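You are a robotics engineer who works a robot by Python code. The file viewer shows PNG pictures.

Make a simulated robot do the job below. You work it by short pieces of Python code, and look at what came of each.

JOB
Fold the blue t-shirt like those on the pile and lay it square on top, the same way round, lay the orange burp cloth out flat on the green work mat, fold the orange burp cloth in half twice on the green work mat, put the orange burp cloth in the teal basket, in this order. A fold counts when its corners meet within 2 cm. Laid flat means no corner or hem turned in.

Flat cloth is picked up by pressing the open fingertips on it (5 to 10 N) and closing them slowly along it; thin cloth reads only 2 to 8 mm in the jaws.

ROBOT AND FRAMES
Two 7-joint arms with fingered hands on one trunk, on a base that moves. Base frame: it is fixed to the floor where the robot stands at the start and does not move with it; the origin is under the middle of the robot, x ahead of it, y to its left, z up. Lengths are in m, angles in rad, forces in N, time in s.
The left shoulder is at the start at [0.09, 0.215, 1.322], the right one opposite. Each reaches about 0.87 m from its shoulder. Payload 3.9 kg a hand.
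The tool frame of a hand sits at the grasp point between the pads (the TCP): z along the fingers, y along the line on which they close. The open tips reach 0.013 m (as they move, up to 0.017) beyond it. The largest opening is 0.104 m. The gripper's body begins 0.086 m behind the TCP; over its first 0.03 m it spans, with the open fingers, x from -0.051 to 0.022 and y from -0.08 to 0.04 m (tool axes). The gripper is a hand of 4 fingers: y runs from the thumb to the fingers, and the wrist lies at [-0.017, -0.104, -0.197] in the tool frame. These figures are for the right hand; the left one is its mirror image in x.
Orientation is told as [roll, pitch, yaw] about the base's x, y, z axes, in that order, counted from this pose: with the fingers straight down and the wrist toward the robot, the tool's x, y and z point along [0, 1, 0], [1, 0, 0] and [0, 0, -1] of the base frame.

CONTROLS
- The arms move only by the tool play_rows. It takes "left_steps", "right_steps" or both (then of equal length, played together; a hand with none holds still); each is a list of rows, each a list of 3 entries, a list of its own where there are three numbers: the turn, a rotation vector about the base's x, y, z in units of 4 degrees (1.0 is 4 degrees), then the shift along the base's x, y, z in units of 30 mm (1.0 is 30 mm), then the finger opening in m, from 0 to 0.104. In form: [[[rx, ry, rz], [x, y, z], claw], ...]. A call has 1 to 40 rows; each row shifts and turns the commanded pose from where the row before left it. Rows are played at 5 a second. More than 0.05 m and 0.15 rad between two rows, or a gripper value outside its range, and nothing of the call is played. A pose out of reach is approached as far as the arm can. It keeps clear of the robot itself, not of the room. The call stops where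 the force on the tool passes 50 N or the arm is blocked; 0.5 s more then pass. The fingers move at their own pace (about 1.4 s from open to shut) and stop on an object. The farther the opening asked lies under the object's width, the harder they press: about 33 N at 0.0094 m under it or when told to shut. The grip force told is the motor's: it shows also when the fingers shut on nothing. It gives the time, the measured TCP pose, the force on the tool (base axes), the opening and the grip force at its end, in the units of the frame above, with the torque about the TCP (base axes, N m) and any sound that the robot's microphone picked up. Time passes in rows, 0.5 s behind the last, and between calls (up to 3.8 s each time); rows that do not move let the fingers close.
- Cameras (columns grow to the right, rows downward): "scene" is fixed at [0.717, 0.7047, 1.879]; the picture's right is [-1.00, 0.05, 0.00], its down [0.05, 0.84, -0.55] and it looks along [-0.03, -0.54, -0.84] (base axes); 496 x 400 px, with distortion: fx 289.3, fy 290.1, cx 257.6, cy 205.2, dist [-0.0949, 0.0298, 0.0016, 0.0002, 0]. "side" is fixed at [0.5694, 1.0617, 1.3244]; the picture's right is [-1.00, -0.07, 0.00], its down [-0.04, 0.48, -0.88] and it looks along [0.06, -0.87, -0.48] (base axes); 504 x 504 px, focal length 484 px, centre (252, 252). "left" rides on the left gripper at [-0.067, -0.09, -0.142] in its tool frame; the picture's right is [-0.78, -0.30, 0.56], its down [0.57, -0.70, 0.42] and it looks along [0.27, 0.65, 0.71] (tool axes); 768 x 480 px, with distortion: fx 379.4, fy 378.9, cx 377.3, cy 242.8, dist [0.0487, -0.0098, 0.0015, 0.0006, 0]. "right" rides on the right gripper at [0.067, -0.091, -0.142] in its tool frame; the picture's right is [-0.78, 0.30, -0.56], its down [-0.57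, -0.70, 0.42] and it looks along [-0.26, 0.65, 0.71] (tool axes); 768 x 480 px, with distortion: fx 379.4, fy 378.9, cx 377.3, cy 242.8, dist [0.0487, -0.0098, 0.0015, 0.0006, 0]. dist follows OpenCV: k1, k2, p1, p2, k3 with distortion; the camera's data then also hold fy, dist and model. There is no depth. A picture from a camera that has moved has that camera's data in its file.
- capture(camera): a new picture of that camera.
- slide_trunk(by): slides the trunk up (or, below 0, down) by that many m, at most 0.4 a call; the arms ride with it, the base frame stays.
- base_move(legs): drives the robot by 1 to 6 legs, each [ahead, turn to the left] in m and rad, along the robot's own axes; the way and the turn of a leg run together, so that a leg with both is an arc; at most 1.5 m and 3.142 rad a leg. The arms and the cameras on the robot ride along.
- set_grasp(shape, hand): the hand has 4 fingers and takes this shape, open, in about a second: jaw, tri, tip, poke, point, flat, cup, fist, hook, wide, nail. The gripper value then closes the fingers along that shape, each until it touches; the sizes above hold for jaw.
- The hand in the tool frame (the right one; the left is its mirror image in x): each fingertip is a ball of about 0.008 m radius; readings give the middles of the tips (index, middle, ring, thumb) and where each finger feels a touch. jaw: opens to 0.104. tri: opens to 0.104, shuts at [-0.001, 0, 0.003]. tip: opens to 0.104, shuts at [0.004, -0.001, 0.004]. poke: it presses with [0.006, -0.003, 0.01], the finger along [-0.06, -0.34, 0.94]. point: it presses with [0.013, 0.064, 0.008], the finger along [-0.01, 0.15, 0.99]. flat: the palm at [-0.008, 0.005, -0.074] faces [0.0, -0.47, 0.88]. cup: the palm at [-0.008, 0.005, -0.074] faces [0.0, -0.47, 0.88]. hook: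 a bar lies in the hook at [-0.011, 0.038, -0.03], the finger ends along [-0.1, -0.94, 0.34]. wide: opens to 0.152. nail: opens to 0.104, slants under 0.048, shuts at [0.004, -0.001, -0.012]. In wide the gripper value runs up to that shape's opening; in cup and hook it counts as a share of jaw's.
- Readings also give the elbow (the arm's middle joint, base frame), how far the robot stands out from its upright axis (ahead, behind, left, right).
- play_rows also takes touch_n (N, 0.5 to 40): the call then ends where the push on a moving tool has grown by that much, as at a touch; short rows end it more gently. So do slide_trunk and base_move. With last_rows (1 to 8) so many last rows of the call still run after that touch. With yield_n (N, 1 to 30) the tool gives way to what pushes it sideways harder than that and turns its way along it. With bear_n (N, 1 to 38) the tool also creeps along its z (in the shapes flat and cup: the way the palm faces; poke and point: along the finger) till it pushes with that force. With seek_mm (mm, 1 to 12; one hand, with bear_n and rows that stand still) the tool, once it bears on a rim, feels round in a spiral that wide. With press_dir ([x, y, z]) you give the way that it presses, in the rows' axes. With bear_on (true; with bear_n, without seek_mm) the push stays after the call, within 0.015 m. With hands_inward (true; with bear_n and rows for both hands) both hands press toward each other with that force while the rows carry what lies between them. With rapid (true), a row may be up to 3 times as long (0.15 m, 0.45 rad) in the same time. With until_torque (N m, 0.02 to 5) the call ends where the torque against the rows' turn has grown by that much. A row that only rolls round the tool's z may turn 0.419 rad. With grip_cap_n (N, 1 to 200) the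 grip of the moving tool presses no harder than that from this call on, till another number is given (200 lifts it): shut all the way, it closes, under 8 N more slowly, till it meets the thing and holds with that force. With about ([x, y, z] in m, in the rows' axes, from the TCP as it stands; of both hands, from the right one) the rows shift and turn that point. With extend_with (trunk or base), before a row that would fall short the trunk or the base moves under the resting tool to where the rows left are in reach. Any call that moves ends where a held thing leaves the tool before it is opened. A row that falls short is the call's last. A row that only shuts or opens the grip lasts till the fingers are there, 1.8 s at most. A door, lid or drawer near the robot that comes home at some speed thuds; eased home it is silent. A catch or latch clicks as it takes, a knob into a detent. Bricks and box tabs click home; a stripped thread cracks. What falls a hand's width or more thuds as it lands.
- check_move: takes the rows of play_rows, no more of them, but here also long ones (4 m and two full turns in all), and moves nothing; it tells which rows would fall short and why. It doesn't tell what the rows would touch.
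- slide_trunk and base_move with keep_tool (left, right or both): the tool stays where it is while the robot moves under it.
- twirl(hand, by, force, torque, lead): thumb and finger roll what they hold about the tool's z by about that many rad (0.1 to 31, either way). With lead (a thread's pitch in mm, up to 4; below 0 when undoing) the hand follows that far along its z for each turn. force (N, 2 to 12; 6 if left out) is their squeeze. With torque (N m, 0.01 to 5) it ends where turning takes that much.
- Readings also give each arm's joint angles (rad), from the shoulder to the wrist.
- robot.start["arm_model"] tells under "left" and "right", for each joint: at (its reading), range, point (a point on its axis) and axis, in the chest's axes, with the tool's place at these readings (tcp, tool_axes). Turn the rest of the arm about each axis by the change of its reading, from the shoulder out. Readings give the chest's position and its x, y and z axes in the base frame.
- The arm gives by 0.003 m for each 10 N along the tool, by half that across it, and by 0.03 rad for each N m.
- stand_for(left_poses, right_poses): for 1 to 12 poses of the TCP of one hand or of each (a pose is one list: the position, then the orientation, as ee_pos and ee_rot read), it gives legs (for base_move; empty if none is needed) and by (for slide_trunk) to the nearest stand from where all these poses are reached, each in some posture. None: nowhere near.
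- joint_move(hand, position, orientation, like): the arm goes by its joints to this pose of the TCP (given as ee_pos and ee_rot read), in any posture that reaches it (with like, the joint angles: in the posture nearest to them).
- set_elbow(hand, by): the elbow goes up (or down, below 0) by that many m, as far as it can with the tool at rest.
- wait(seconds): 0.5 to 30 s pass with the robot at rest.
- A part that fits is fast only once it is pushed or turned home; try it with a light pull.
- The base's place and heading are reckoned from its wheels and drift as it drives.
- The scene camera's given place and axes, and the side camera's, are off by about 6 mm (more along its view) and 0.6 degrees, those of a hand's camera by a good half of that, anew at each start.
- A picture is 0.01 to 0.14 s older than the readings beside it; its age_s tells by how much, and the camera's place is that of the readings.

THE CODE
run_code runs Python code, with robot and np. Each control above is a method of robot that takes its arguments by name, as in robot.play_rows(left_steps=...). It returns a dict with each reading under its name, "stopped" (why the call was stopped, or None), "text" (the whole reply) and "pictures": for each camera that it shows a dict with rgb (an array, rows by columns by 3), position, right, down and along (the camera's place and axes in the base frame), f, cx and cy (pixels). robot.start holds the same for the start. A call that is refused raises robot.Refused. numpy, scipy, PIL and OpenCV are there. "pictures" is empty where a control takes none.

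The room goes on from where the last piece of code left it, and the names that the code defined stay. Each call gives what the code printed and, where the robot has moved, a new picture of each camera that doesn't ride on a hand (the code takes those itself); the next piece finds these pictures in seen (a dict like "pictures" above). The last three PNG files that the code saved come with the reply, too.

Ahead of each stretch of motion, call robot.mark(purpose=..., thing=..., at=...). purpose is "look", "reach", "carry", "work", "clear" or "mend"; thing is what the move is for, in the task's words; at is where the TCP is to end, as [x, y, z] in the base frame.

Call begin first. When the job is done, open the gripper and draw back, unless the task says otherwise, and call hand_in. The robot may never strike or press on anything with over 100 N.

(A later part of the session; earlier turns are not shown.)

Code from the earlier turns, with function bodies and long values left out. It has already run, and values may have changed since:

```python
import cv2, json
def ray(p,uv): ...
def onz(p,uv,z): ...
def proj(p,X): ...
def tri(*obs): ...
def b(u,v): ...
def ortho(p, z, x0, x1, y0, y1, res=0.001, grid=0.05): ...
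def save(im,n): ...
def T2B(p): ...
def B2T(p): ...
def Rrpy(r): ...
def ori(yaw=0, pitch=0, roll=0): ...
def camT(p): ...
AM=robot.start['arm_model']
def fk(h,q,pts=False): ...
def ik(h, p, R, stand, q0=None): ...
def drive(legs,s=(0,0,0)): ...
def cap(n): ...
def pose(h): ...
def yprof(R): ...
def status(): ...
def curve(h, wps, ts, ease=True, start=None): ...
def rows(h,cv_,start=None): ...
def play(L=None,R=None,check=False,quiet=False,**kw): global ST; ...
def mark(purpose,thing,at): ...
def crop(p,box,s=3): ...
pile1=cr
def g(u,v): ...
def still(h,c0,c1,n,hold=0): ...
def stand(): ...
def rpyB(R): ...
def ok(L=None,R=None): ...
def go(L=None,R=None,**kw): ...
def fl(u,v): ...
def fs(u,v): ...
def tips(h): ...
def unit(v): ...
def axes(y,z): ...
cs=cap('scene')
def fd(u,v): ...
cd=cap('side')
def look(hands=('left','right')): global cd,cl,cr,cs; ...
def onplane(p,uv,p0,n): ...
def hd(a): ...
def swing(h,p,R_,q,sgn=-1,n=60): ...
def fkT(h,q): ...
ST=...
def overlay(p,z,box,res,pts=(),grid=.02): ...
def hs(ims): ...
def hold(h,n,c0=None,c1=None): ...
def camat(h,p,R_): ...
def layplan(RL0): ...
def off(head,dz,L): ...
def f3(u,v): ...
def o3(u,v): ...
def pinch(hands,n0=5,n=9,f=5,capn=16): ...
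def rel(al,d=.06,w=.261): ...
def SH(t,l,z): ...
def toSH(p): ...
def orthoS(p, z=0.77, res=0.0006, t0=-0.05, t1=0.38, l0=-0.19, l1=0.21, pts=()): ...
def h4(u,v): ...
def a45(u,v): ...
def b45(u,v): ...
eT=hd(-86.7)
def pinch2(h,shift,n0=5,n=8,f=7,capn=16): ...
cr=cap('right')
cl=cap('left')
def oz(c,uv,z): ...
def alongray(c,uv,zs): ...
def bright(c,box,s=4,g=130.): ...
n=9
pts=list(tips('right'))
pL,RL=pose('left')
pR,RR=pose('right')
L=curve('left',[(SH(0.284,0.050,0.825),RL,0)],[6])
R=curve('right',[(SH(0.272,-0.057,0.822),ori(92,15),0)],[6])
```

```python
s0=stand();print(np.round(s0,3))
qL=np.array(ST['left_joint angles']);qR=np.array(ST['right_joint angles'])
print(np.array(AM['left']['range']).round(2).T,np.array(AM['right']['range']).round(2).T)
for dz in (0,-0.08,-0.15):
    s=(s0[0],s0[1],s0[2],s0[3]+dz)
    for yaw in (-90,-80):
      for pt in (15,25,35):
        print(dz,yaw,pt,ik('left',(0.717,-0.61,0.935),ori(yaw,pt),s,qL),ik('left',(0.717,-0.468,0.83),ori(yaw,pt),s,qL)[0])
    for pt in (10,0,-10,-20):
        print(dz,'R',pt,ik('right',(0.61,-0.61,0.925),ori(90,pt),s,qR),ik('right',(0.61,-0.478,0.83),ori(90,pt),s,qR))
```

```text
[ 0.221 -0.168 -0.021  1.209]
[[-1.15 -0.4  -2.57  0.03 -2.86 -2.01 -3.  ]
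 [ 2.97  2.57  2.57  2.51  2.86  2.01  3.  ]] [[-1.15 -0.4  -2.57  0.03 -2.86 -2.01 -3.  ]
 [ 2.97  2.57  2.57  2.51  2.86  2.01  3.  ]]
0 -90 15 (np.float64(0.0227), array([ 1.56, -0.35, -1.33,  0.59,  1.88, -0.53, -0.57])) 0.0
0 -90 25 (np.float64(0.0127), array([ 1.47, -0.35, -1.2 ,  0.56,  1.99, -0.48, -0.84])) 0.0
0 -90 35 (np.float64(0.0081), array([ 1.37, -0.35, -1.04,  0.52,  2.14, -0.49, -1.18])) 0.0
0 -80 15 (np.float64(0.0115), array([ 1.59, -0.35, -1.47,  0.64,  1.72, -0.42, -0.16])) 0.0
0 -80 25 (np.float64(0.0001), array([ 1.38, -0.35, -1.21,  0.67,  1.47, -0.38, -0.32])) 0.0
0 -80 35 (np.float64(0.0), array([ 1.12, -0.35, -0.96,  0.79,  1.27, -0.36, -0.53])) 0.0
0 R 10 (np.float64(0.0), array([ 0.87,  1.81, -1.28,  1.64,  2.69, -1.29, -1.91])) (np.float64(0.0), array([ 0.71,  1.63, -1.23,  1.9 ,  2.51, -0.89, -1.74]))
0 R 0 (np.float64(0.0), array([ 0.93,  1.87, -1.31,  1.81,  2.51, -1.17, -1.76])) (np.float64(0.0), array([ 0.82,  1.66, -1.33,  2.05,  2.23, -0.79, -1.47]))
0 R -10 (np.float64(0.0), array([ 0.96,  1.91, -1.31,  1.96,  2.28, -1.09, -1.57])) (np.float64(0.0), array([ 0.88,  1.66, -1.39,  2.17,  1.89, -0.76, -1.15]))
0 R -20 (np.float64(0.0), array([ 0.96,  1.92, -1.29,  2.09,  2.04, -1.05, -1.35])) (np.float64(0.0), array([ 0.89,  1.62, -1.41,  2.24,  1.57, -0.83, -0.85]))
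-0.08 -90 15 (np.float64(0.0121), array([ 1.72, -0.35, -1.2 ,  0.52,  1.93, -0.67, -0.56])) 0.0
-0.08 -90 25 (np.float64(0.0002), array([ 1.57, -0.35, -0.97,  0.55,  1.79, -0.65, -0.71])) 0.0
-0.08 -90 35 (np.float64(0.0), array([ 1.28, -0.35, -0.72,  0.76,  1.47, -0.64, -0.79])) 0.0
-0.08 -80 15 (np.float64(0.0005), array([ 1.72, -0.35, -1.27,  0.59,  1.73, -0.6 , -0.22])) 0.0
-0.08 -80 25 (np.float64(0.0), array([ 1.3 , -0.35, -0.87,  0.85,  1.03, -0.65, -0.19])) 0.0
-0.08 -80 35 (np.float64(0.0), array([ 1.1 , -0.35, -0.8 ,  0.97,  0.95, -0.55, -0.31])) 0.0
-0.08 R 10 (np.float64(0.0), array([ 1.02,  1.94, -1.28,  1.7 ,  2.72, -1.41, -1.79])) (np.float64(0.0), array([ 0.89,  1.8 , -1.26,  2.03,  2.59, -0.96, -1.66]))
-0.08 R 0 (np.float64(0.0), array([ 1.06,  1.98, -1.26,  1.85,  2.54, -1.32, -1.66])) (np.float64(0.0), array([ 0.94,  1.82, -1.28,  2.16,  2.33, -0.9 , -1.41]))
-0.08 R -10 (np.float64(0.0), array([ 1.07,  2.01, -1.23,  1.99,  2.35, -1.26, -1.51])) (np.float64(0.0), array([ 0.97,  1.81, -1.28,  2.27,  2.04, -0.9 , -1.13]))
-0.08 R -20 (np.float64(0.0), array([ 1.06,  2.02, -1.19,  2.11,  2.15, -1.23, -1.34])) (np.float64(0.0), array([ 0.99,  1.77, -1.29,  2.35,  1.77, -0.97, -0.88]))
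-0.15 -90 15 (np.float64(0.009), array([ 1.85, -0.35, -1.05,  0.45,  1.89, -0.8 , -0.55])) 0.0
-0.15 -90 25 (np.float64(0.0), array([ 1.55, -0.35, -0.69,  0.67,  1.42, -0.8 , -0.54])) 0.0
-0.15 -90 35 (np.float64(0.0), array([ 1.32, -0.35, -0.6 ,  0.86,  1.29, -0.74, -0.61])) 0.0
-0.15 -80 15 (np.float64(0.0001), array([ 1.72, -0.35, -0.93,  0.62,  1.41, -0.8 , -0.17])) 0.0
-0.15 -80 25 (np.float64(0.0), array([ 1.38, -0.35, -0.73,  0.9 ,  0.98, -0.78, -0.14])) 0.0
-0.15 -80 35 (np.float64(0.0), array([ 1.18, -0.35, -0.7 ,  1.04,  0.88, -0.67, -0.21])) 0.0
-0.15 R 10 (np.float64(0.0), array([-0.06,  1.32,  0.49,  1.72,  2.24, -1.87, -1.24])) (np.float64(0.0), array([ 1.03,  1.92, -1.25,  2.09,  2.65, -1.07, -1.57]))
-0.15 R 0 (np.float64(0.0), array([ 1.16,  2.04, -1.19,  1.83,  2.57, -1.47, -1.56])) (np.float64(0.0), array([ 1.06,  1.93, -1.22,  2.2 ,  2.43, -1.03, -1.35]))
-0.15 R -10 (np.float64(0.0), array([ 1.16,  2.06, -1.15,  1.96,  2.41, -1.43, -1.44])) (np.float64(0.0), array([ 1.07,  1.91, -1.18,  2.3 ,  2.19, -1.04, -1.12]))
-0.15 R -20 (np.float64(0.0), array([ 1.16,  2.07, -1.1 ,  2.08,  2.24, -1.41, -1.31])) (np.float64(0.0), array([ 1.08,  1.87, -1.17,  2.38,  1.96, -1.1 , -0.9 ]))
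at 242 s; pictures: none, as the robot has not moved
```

```python
def carry_path(yl,pl,vend=-0.605,zend=0.955):
    L=curve('left',[((0.808,-0.215,0.925),ori(-84,10),0),((0.745,-0.38,0.972),ori(-80,pl-10),0),((0.717,vend,zend),ori(yl,pl),0),((0.717,vend,0.925),ori(yl,pl),0),((0.717,-0.468,0.83),ori(yl,pl),0)],[7,15,26,28,36])
    R=curve('right',[((0.701,-0.212,0.917),ori(92,5),0),((0.638,-0.38,0.962),ori(91,-5),0),((0.610,vend,zend-0.01),ori(90,-12),0),((0.610,vend,0.915),ori(90,-12),0),((0.610,-0.478,0.83),ori(90,-15),0)],[7,15,26,28,36])
    return L,R
for yl,pl in ((-80,30),(-75,35),(-70,35)):
    print(yl,pl,ok(*carry_path(yl,pl)))
```

```text
left hand would fall short: row 28 (row 28: the arm would meet the robot's body; short by 0.013 m and 0.0 rad; the last pose is in reach with the trunk moved by -0.25 m; with extend_with the robot looks for a place from which the rows are in reach)
left fingertips at the last pose, as now bent (base frame): [[0.757, -0.394, 0.827], [0.774, -0.388, 0.826], [0.791, -0.38, 0.828], [0.759, -0.377, 0.819]]
right fingertips at the last pose, as now bent (base frame): [[0.648, -0.398, 0.822], [0.667, -0.397, 0.823], [0.687, -0.399, 0.827], [0.658, -0.412, 0.83]]
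-80 30 False
-75 35 True
left hand would fall short: row 27, 28 (row 27: the arm would meet the robot's body; short by 0.005 m and 0.0 rad; the last pose is in reach with the trunk moved by 0.05 m; with extend_with the robot looks for a place from which the rows are in reach)
left fingertips at the last pose, as now bent (base frame): [[0.758, -0.395, 0.827], [0.774, -0.386, 0.826], [0.789, -0.376, 0.828], [0.758, -0.378, 0.818]]
right fingertips at the last pose, as now bent (base frame): [[0.648, -0.398, 0.822], [0.667, -0.397, 0.823], [0.687, -0.399, 0.827], [0.658, -0.412, 0.83]]
-70 35 False
at 242 s; pictures: scene, side
```

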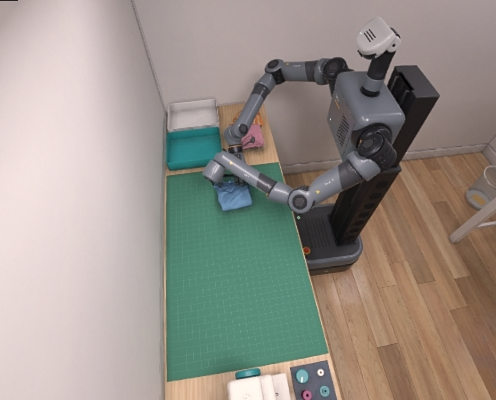

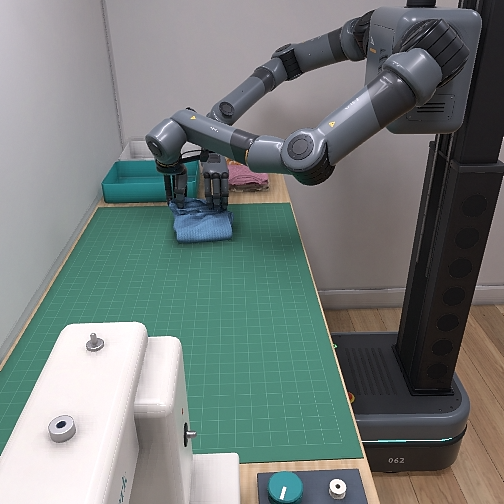

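```python
mark('carry','blue t-shirt',(0.61,-0.59,0.95))
L=curve('left',[((0.810,-0.212,0.925),ori(-85,8),0),((0.745,-0.38,0.975),ori(-81,22),0),((0.717,-0.585,0.962),ori(-77,33),0)],[7,15,26])
R=curve('right',[((0.703,-0.211,0.917),ori(92,5),0),((0.638,-0.383,0.965),ori(91,-5),0),((0.610,-0.592,0.952),ori(90,-12),0)],[7,15,26])
go(L,R)
look()
print([ (k,v) for k,v in ST.items() if 'touch' in k or 'mean' in k or 'fingertips' in k])
save(hs([cl['rgb'],cr['rgb']]),'a.png')
save(hs([crop(cd,(190,100,310,210),7),crop(cs,(200,80,300,170),8.55)]),'c.png')
```

```text
t 247.7 stopped None
left [ 0.7174 -0.5846  0.9621] ypr [-77.3  33.   -0.1] F [ 0.4 -0.3 -0.5] w 0.0 gf 20.4 elb [ 0.55 -0.07  1.09] q [1.187, -0.136, -1.236, 1.066, 0.911, -0.295, 0.169]
right [ 0.6098 -0.5909  0.9519] ypr [ 90.1 -11.8  -0.3] F [ 0.6 -0.3  0.6] w 0.0053 gf 20.0 elb [ 0.3  -0.66  1.31] q [1.148, 1.958, -1.421, 2.059, 2.236, -1.11, -1.459]
[('left_fingertips', [[-0.0071, 0.0041, 0.0041], [0.0113, 0.0019, 0.0048], [0.029, -0.0005, 0.0], [0.0005, -0.0141, 0.0029]]), ('right_fingertips', [[0.0087, 0.0121, 0.004], [-0.0105, 0.0113, 0.004], [-0.0294, 0.0052, 0.0011], [-0.0006, -0.0039, 0.0002]])]
at 249 s; pictures: scene, side, a.png, c.png
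```

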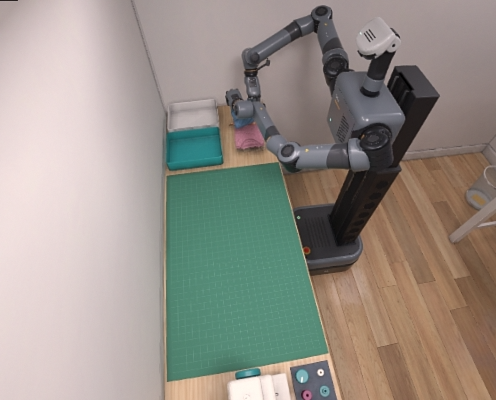

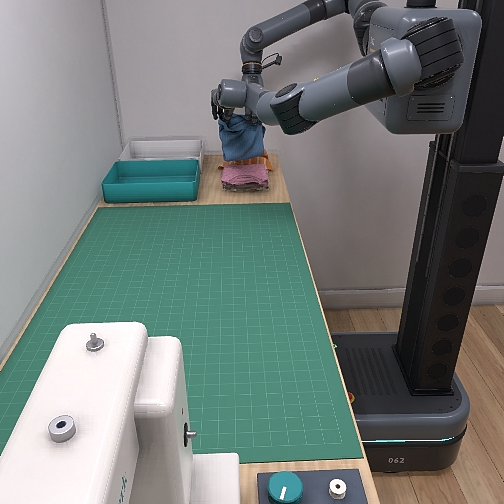

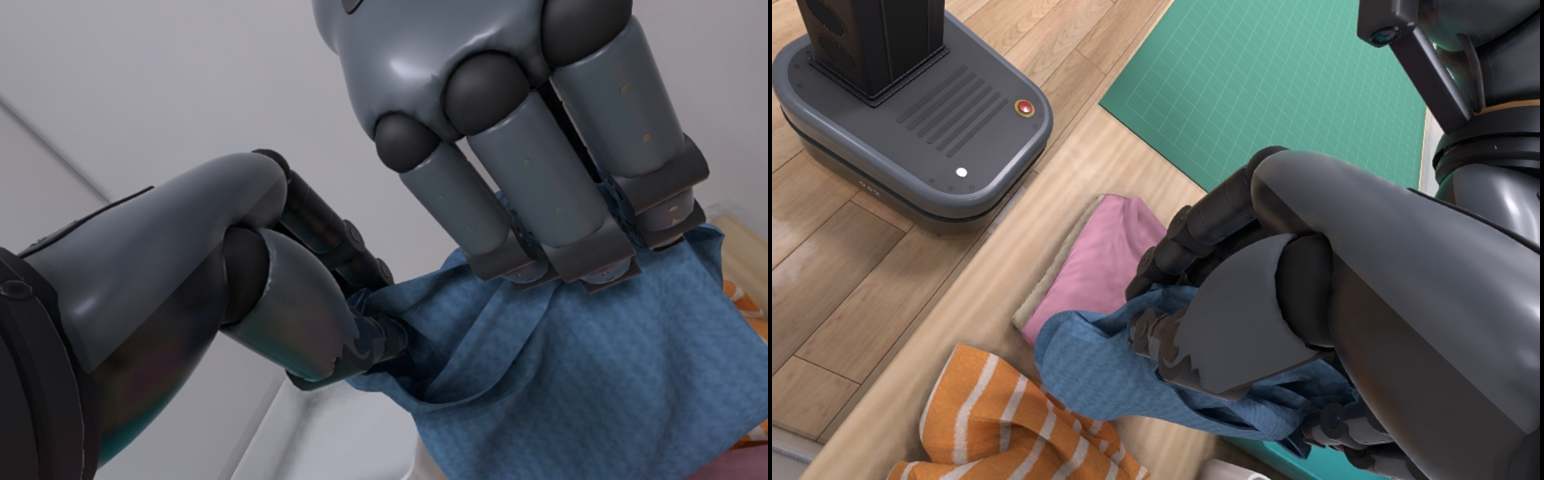

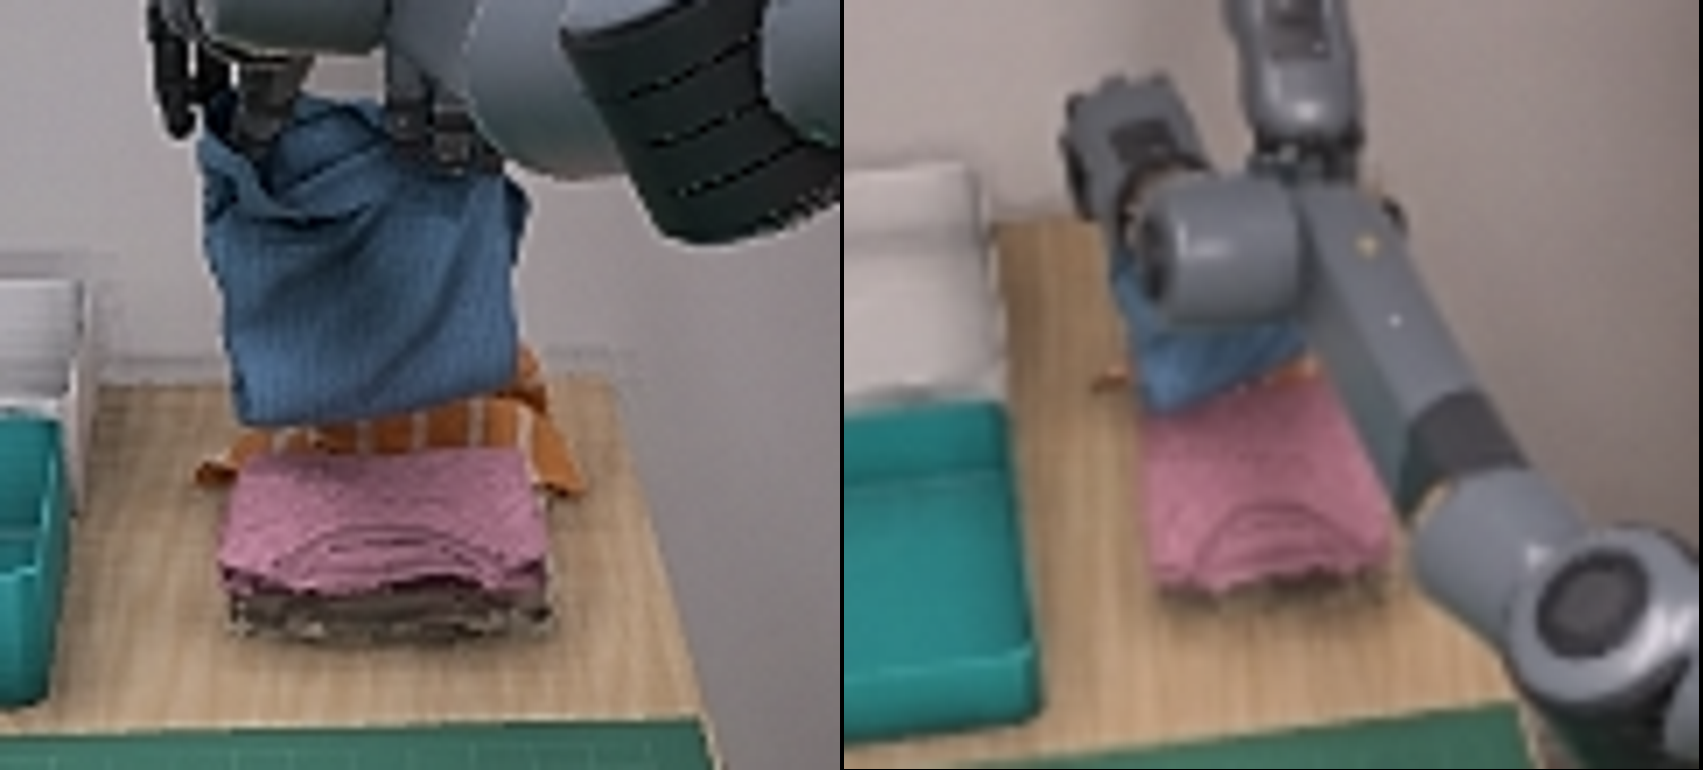

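```python
pileC=[(0.733,-0.595,0.795),(0.585,-0.595,0.795),(0.732,-0.447,0.797),(0.585,-0.445,0.797)]
def markpts(c,box,s,pts,col=(255,255,0)):
    im=np.ascontiguousarray(crop(c,box,s))
    for q in pts:
        uv=proj(c,np.array([q],float))[0];cv2.circle(im,(int((uv[0]+.5-box[0])*s),int((uv[1]+.5-box[1])*s)),5,col,2)
    return im
pts=pileC+[pose('left')[0],pose('right')[0]]
save(hs([markpts(cd,(210,110,280,200),10,pts),markpts(cs,(222,95,277,157),14.5,pts)]),'c.png')
save(markpts(cr,(150,170,650,480),2.8,pts),'a.png')
save(markpts(cl,(330,160,768,480),2.8,pts),'b.png')
```

```text
at 249 s; pictures: c.png, a.png, b.png
```

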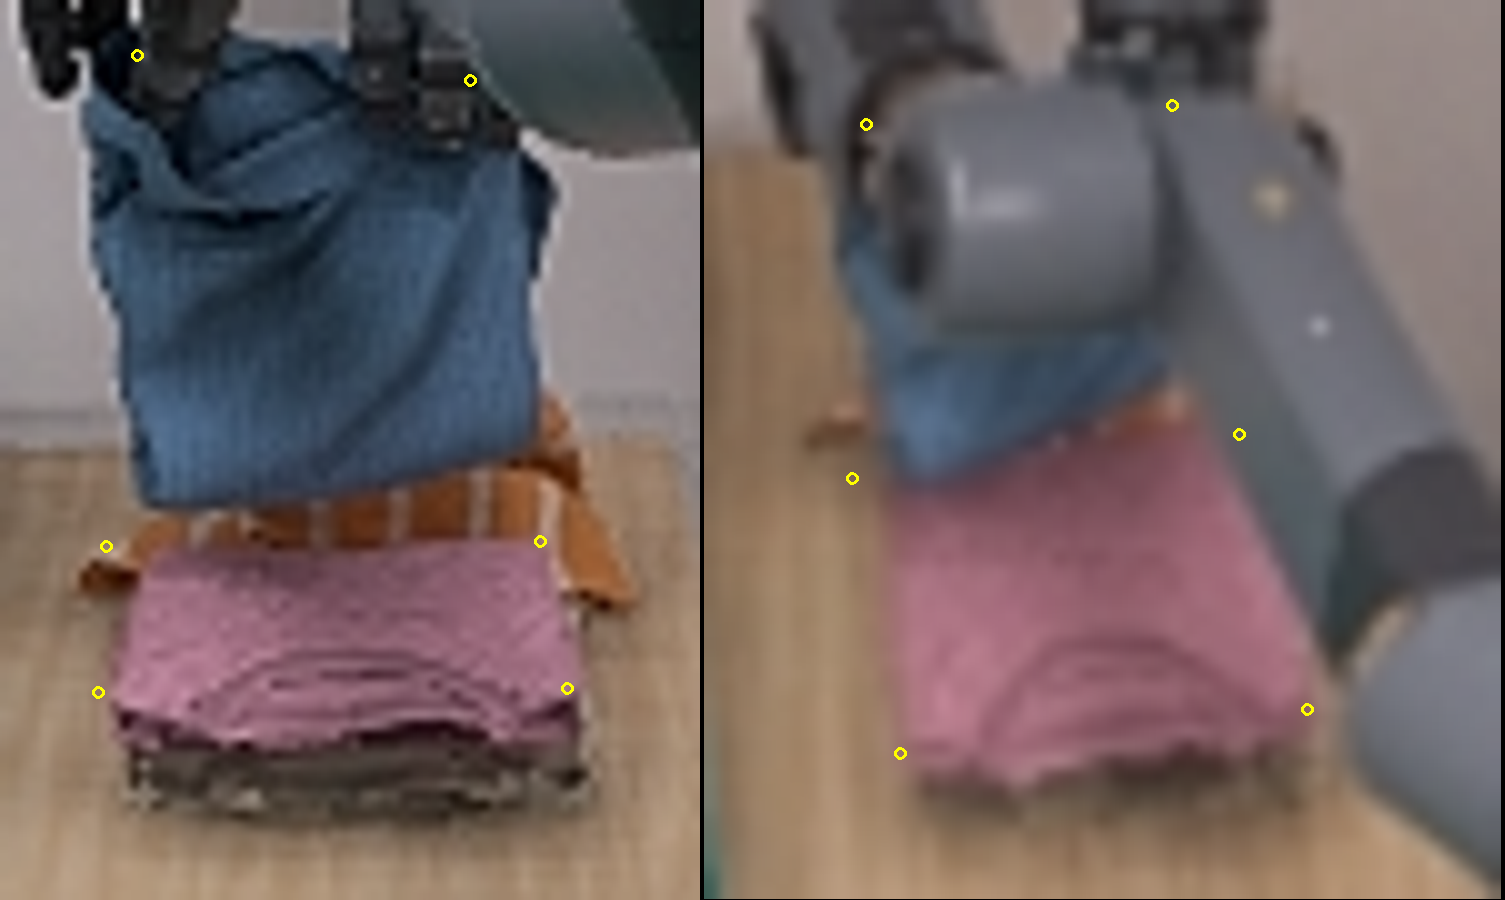

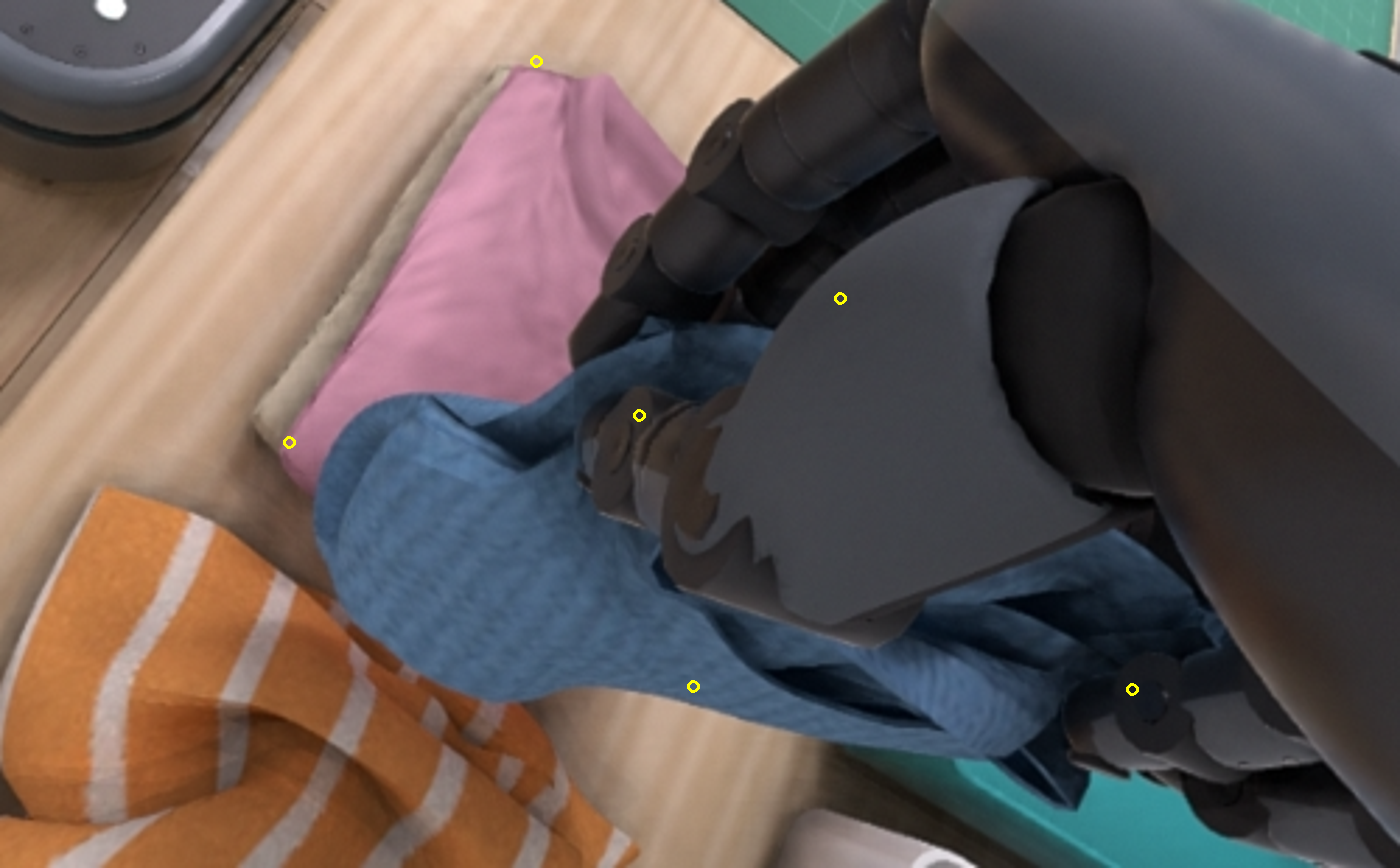

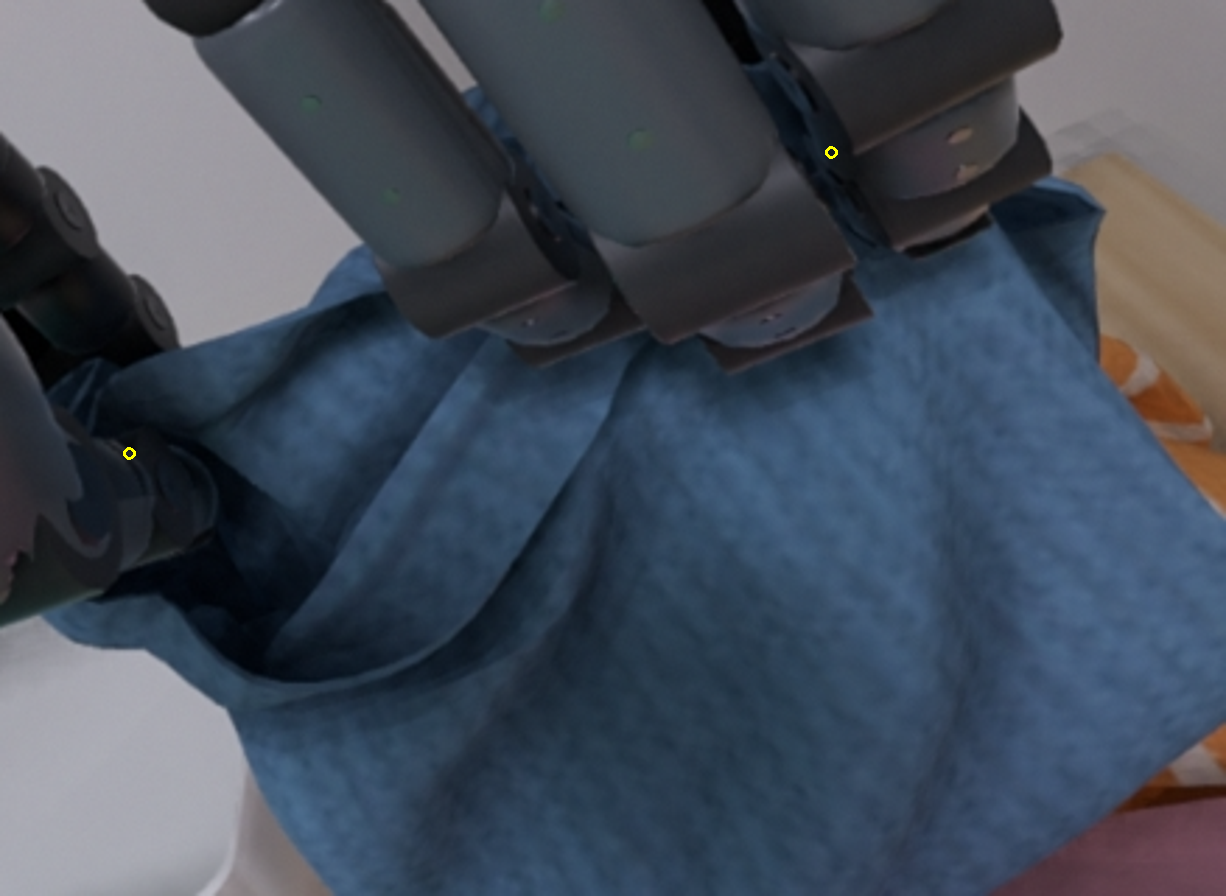

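```python
def U(box,s,uv,off=(0,0)): return np.array([box[0]+uv[0]/s-.5+off[0],box[1]+uv[1]/s-.5+off[1]])
offD=(-1.8,-1.0);offS=(-0.3,-1.0)
far=tri((cd,U((210,110),10,(145,505),offD)),(cs,U((222,95),14.5,(201,488),offS)));print(far)
near=tri((cd,U((210,110),10,(537,440),offD)),(cl,U((330,160),2.8,(1310,640))));print(near)
# fold line: plane through left cam edge, intersect side rays
r1=ray(cl,U((330,160),2.8,(1226,715)))[0];r2=ray(cl,U((330,160),2.8,(990,896)))[0];n_=unit(np.cross(r1,r2))
for uv in ((145,505),(250,503),(350,487),(450,462),(535,440)):
    print(uv,np.round(onplane(cd,U((210,110),10,uv,offD),cl['position'],n_),3))
r1=ray(cs,U((222,95),14.5,(215,490),offS))[0];r2=ray(cs,U((222,95),14.5,(466,375),offS))[0];n_=unit(np.cross(r1,r2))
for uv in ((145,505),(250,503),(350,487),(450,462),(535,440)):
    print(uv,np.round(onplane(cd,U((210,110),10,uv,offD),cs['position'],n_),3))
print(oz(cr,U((150,170),2.8,(512,70)),0.795),oz(cr,U((150,170),2.8,(283,455)),0.79),oz(cr,U((150,170),2.8,(610,77)),0.795))
```

```text
(array([ 0.7207, -0.56  ,  0.8249]), [array([ 1.1, -0.2]), array([-0.7,  0.2])])
(array([ 0.5916, -0.6083,  0.83  ]), [array([ 0.1, -0. ]), array([-1.7,  0.4])])
(145, 505) [[ 0.724 -0.538  0.831]]
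(250, 503) [[ 0.69  -0.561  0.824]]
(350, 487) [[ 0.656 -0.578  0.824]]
(450, 462) [[ 0.622 -0.593  0.827]]
(535, 440) [[ 0.593 -0.605  0.831]]
(145, 505) [[ 0.724 -0.551  0.827]]
(250, 503) [[ 0.69  -0.575  0.82 ]]
(350, 487) [[ 0.656 -0.591  0.82 ]]
(450, 462) [[ 0.622 -0.602  0.825]]
(535, 440) [[ 0.593 -0.611  0.829]]
[ 0.5798 -0.4528  0.795 ] [ 0.5861 -0.5977  0.79  ] [ 0.6107 -0.4298  0.795 ]
at 249 s; pictures: none, as the robot has not moved
```

```python
for v_,yl,pl in ((-0.615,-77,35),(-0.615,-77,45),(-0.615,-83,45),(-0.63,-77,45),(-0.63,-82,40),(-0.63,-72,40)):
    L=curve('left',[((0.717,v_,0.955),ori(yl,pl),0),((0.717,v_,0.93),ori(yl,pl),0)],[5,7])
    t=robot.check_move(left_steps=rows('left',L))['text'].split('\n')[0];print(v_,yl,pl,t[:330])
print(stand(),ST['stands out'])
for uv in ((1050-772,115),(1048-772,140),(1000-772,190),(965-772,207),(930-772,200),(1030-772,85),(800-772,100)):
    print(uv,oz(cr,uv,0.2).round(3),oz(cr,uv,0.12).round(3))
```

```text
-0.615 -77 35 left hand would fall short: row 6, 7 (row 6: the arm would meet the robot's body; short by 0.008 m and 0.0 rad; the last pose is in reach with the trunk moved by -0.15 m; with extend_with the robot looks for a place from which the rows are in reach)
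-0.615 -77 45 left hand would fall short: row 6, 7 (row 6: the arm would meet the robot's body; short by 0.012 m and 0.0 rad; the last pose is in reach with the trunk moved by -0.1 m; with extend_with the robot looks for a place from which the rows are in reach)
-0.615 -83 45 left hand would fall short: row 6, 7 (row 6: the arm would meet the robot's body; short by 0.013 m and 0.0 rad; the last pose is in reach with the trunk moved by -0.05 m; with extend_with the robot looks for a place from which the rows are in reach)
-0.63 -77 45 left hand would fall short: row 4, 5, 6, 7 (row 4: the arm would meet the robot's body; short by 0.009 m and 0.035 rad; the last pose is in reach with the trunk moved by -0.05 m; with extend_with the robot looks for a place from which the rows are in reach)
-0.63 -82 40 left hand would fall short: row 4, 5, 6, 7 (row 4: the arm would meet the robot's body; short by 0.009 m and 0.035 rad; the last pose is in reach with the trunk moved by -0.1 m; with extend_with the robot looks for a place from which the rows are in reach)
-0.63 -72 40 left hand would fall short: row 3, 4, 5, 7 (row 3: the arm would meet the robot's body; short by 0.004 m and 0.017 rad; the last pose is in reach with the trunk moved by -0.15 m; with extend_with the robot looks for a place from which the rows are in reach)
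(np.float64(0.2186300781691819), np.float64(-0.1692522936912153), -0.021000000000000005, np.float64(1.2073)) [0.55, 0.241, 0.301, 0.567]
(278, 115) [0.409 0.023 0.2  ] [0.397 0.082 0.12 ]
(276, 140) [ 0.446 -0.047  0.2  ] [0.438 0.007 0.12 ]
(228, 190) [ 0.436 -0.246  0.2  ] [ 0.427 -0.211  0.12 ]
(193, 207) [ 0.403 -0.33   0.2  ] [ 0.391 -0.302  0.12 ]
(158, 200) [ 0.342 -0.36   0.2  ] [ 0.324 -0.335  0.12 ]
(258, 85) [0.322 0.06  0.2  ] [0.303 0.123 0.12 ]
(28, 100) [ 0.05  -0.331  0.2  ] [ 0.007 -0.303  0.12 ]
at 249 s; pictures: scene, side
```

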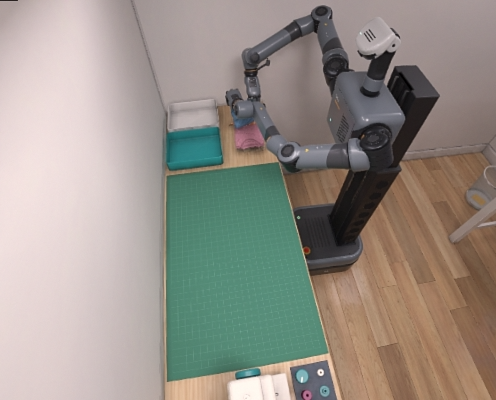

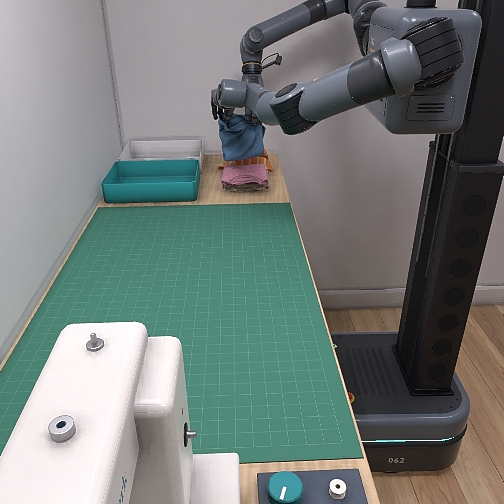

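```python
s0=stand();qL=np.array(ST['left_joint angles']);qR=np.array(ST['right_joint angles'])
for hdg in (-15,-22,-30):
    s=(s0[0],s0[1],np.radians(hdg),s0[3])
    print(hdg,'L',ik('left',(0.717,-0.635,0.93),ori(-87,25),s,qL),ik('left',(0.717,-0.468,0.83),ori(-88,10),s,qL))
    print('   R',ik('right',(0.61,-0.59,0.925),ori(90,-12),s,qR),ik('right',(0.61,-0.47,0.83),ori(90,-15),s,qR))
    print('   L cloth',ik('left',(0.745,-0.635,0.775),ori(-75,7),s,qL),ik('left',(0.745,-0.635,0.775),ori(-75,7),s[:3]+(s[3]-0.12,),qL))
save(hs([ortho(cr,0.78,0.50,0.82,-0.84,-0.56,0.0005,0.02),ortho(pile1,0.78,0.50,0.82,-0.84,-0.56,0.0005,0.02)]),'a.png')
crP=cr
```

```text
-15 L (np.float64(0.0), array([ 1.22, -0.05, -1.1 ,  0.92,  1.33, -0.46, -0.3 ])) (np.float64(0.0), array([ 1.07,  0.41, -1.35,  1.44,  1.19, -0.54, -0.05]))
   R (np.float64(0.0), array([ 1.24,  1.52, -1.42,  1.9 ,  2.1 , -1.15, -1.36])) (np.float64(0.0), array([ 1.16,  1.26, -1.54,  2.04,  1.71, -0.89, -0.95]))
   L cloth (np.float64(0.0424), array([ 1.3 , -0.35, -1.75,  0.38,  1.54, -0.26,  0.09])) (np.float64(0.0104), array([ 1.5 , -0.33, -1.38,  0.37,  1.57, -0.55, -0.11]))
-22 L (np.float64(0.0), array([ 1.18,  0.2 , -1.21,  1.16,  1.15, -0.39,  0.02])) (np.float64(0.0), array([ 1.  ,  0.59, -1.34,  1.58,  1.07, -0.52,  0.09]))
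   R (np.float64(0.0), array([ 1.3 ,  1.31, -1.42,  1.79,  2.08, -1.19, -1.35])) (np.float64(0.0), array([ 1.23,  1.07, -1.55,  1.93,  1.73, -0.93, -0.98]))
   L cloth (np.float64(0.0204), array([ 1.27, -0.25, -1.62,  0.36,  1.56, -0.32, -0.02])) (np.float64(0.0), array([ 1.3 , -0.05, -1.19,  0.74,  1.11, -0.67,  0.14]))
-30 L (np.float64(0.0), array([ 1.05,  0.41, -1.15,  1.35,  0.93, -0.43,  0.21])) (np.float64(0.0), array([ 0.83,  0.76, -1.2 ,  1.72,  0.95, -0.57,  0.15]))
   R (np.float64(0.0), array([ 1.37,  1.07, -1.44,  1.65,  2.06, -1.23, -1.37])) (np.float64(0.0), array([ 1.3 ,  0.86, -1.56,  1.79,  1.77, -0.98, -1.04]))
   L cloth (np.float64(0.0), array([ 1.12, -0.03, -1.26,  0.58,  1.09, -0.46,  0.1 ])) (np.float64(0.0), array([ 1.19,  0.24, -1.19,  1.07,  0.94, -0.72,  0.36]))
at 249 s; pictures: a.png
```

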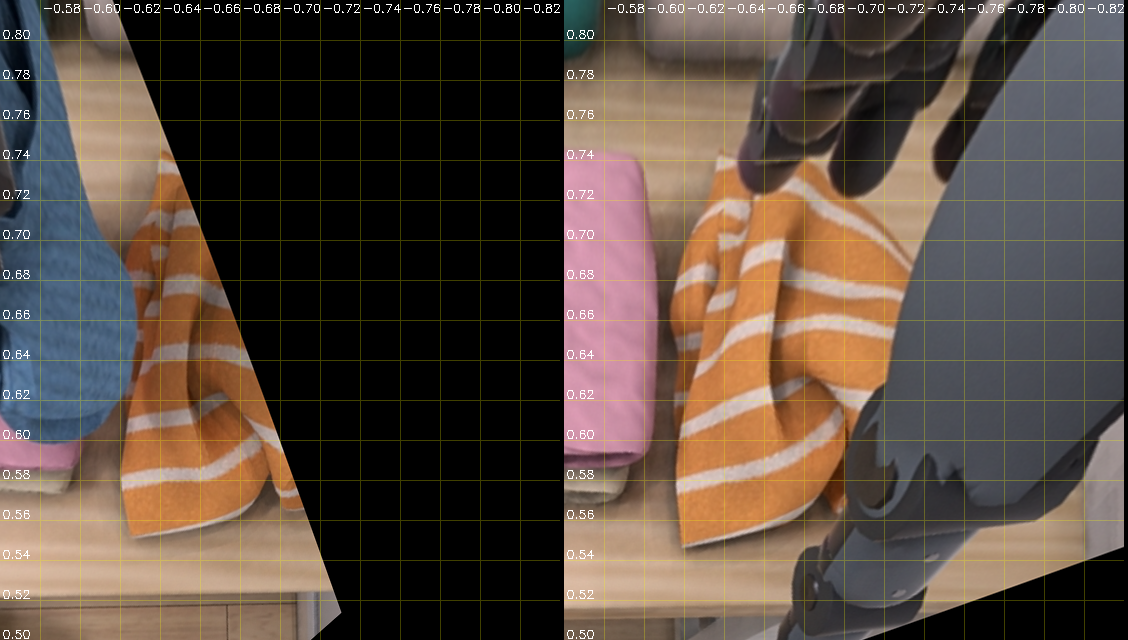

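```python
mark('carry','blue t-shirt',pose('right')[0])
ST=robot.base_move(legs=[[0,-0.5]],keep_tool='both');status();print(stand(),ST['stands out'])
look()
pts=pileC+[pose('left')[0],pose('right')[0]]
save(hs([markpts(cd,(210,110,280,200),10,pts),markpts(cs,(222,95,277,157),14.5,pts)]),'c.png')
save(hs([markpts(cl,(0,0,768,480),1,pts),markpts(cr,(0,0,768,480),1,pts)]),'a.png')
```

```text
t 253.9 stopped None
left [ 0.7177 -0.5851  0.9627] ypr [-76.9  33.1  -0.3] F [ 0.   0.3 -0.5] w 0.0 gf 20.0 elb [ 0.61 -0.05  1.02] q [0.693, 0.408, -0.88, 1.644, 0.394, -0.545, 0.431]
right [ 0.6101 -0.5898  0.9504] ypr [ 89.8 -12.1  -0.4] F [-0.1 -0.8 -1.4] w 0.0053 gf 20.1 elb [ 0.28 -0.68  1.24] q [1.344, 1.107, -1.346, 1.682, 2.046, -1.293, -1.337]
(np.float64(0.22118855924143901), np.float64(-0.16792031223379858), -0.52, np.float64(1.2095)) [0.681, 0.241, 0.365, 0.484]
at 255 s; pictures: scene, side, c.png, a.png
```

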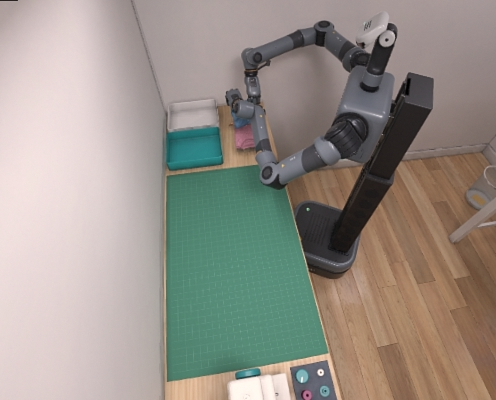

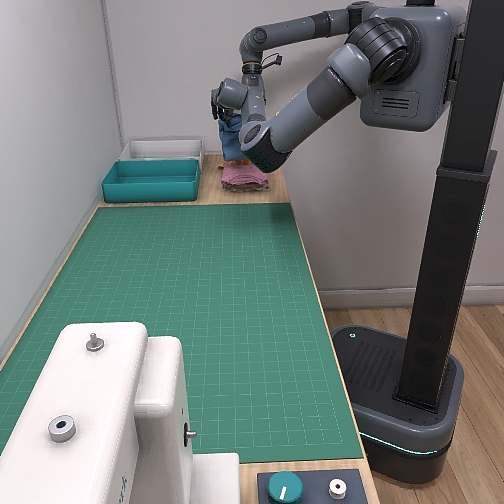

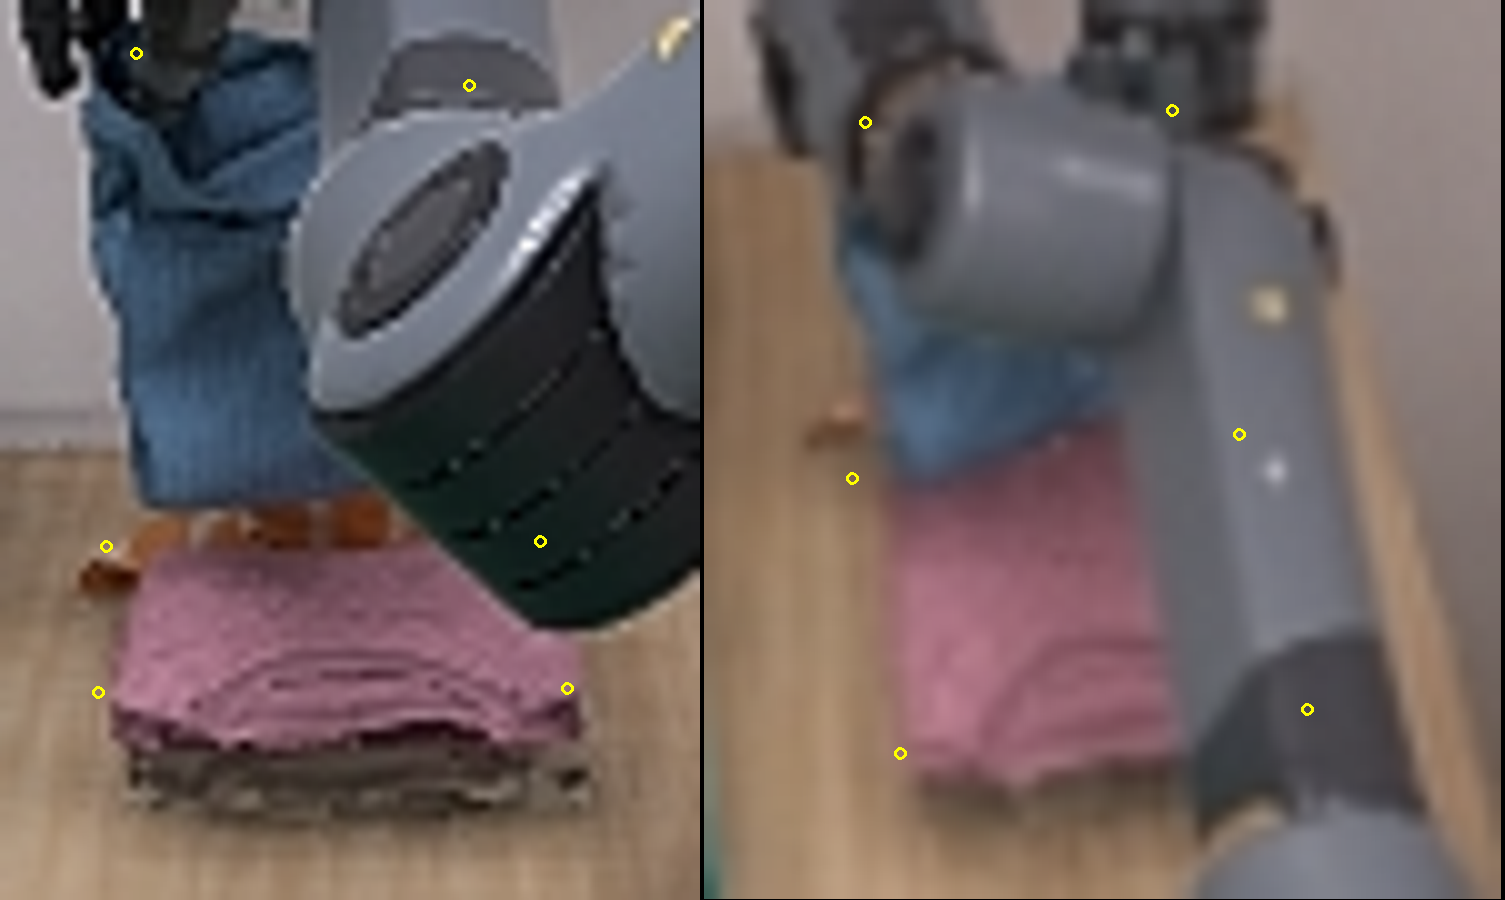

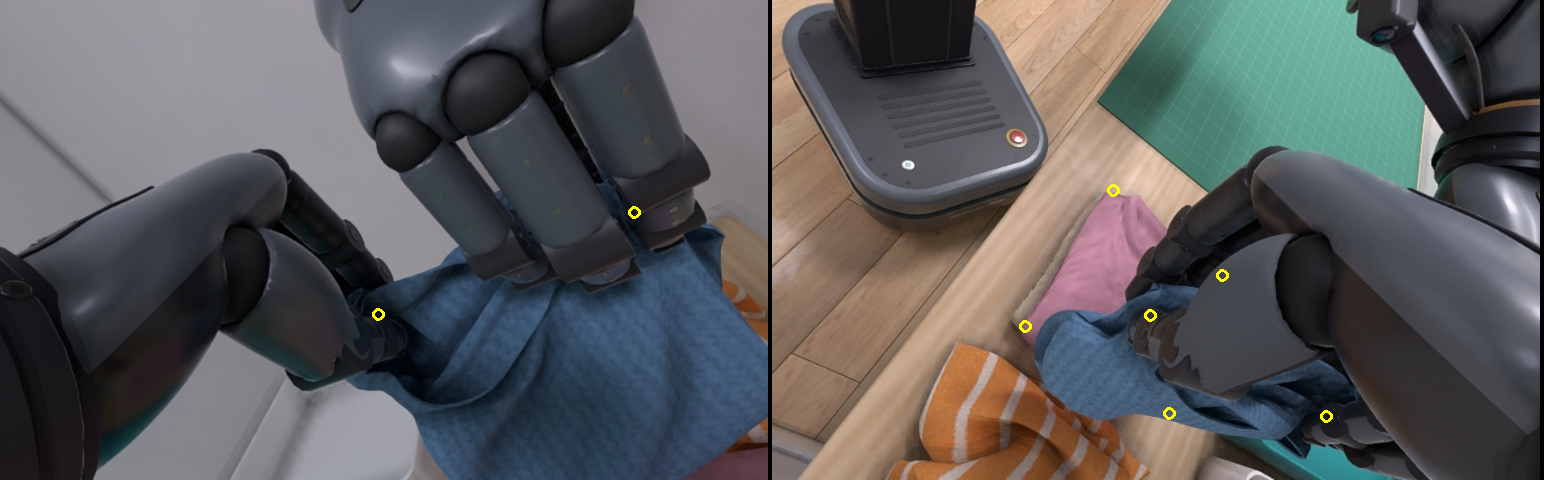

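```python
mark('carry','blue t-shirt',(0.612,-0.582,0.927))
L=curve('left',[((0.713,-0.620,0.938),ori(-95,28),0)],[7])
R=curve('right',[((0.612,-0.582,0.927),ori(76,-12),0)],[7])
go(L,R)
look()
pts=pileC+[pose('left')[0],pose('right')[0]]
save(hs([markpts(cd,(210,110,280,200),10,pts),markpts(cs,(222,95,277,157),14.5,pts)]),'c.png')
save(hs([markpts(cl,(0,0,768,480),1,pts),markpts(cr,(0,0,768,480),1,pts)]),'a.png')
```

```text
t 257.3 stopped None
left [ 0.7138 -0.6196  0.9386] ypr [-94.9  28.   -0.2] F [ 0.5 -0.9 -0.5] w 0.0 gf 20.0 elb [ 0.67 -0.1   1.12] q [1.141, 0.508, -1.243, 1.398, 1.395, -0.311, -0.155]
right [ 0.6138 -0.5835  0.9293] ypr [ 76.  -12.1  -0.1] F [-1.2  0.6  0.5] w 0.0052 gf 19.9 elb [ 0.28 -0.68  1.23] q [1.309, 1.124, -1.374, 1.738, 1.977, -1.141, -1.093]
at 258 s; pictures: scene, side, c.png, a.png
```

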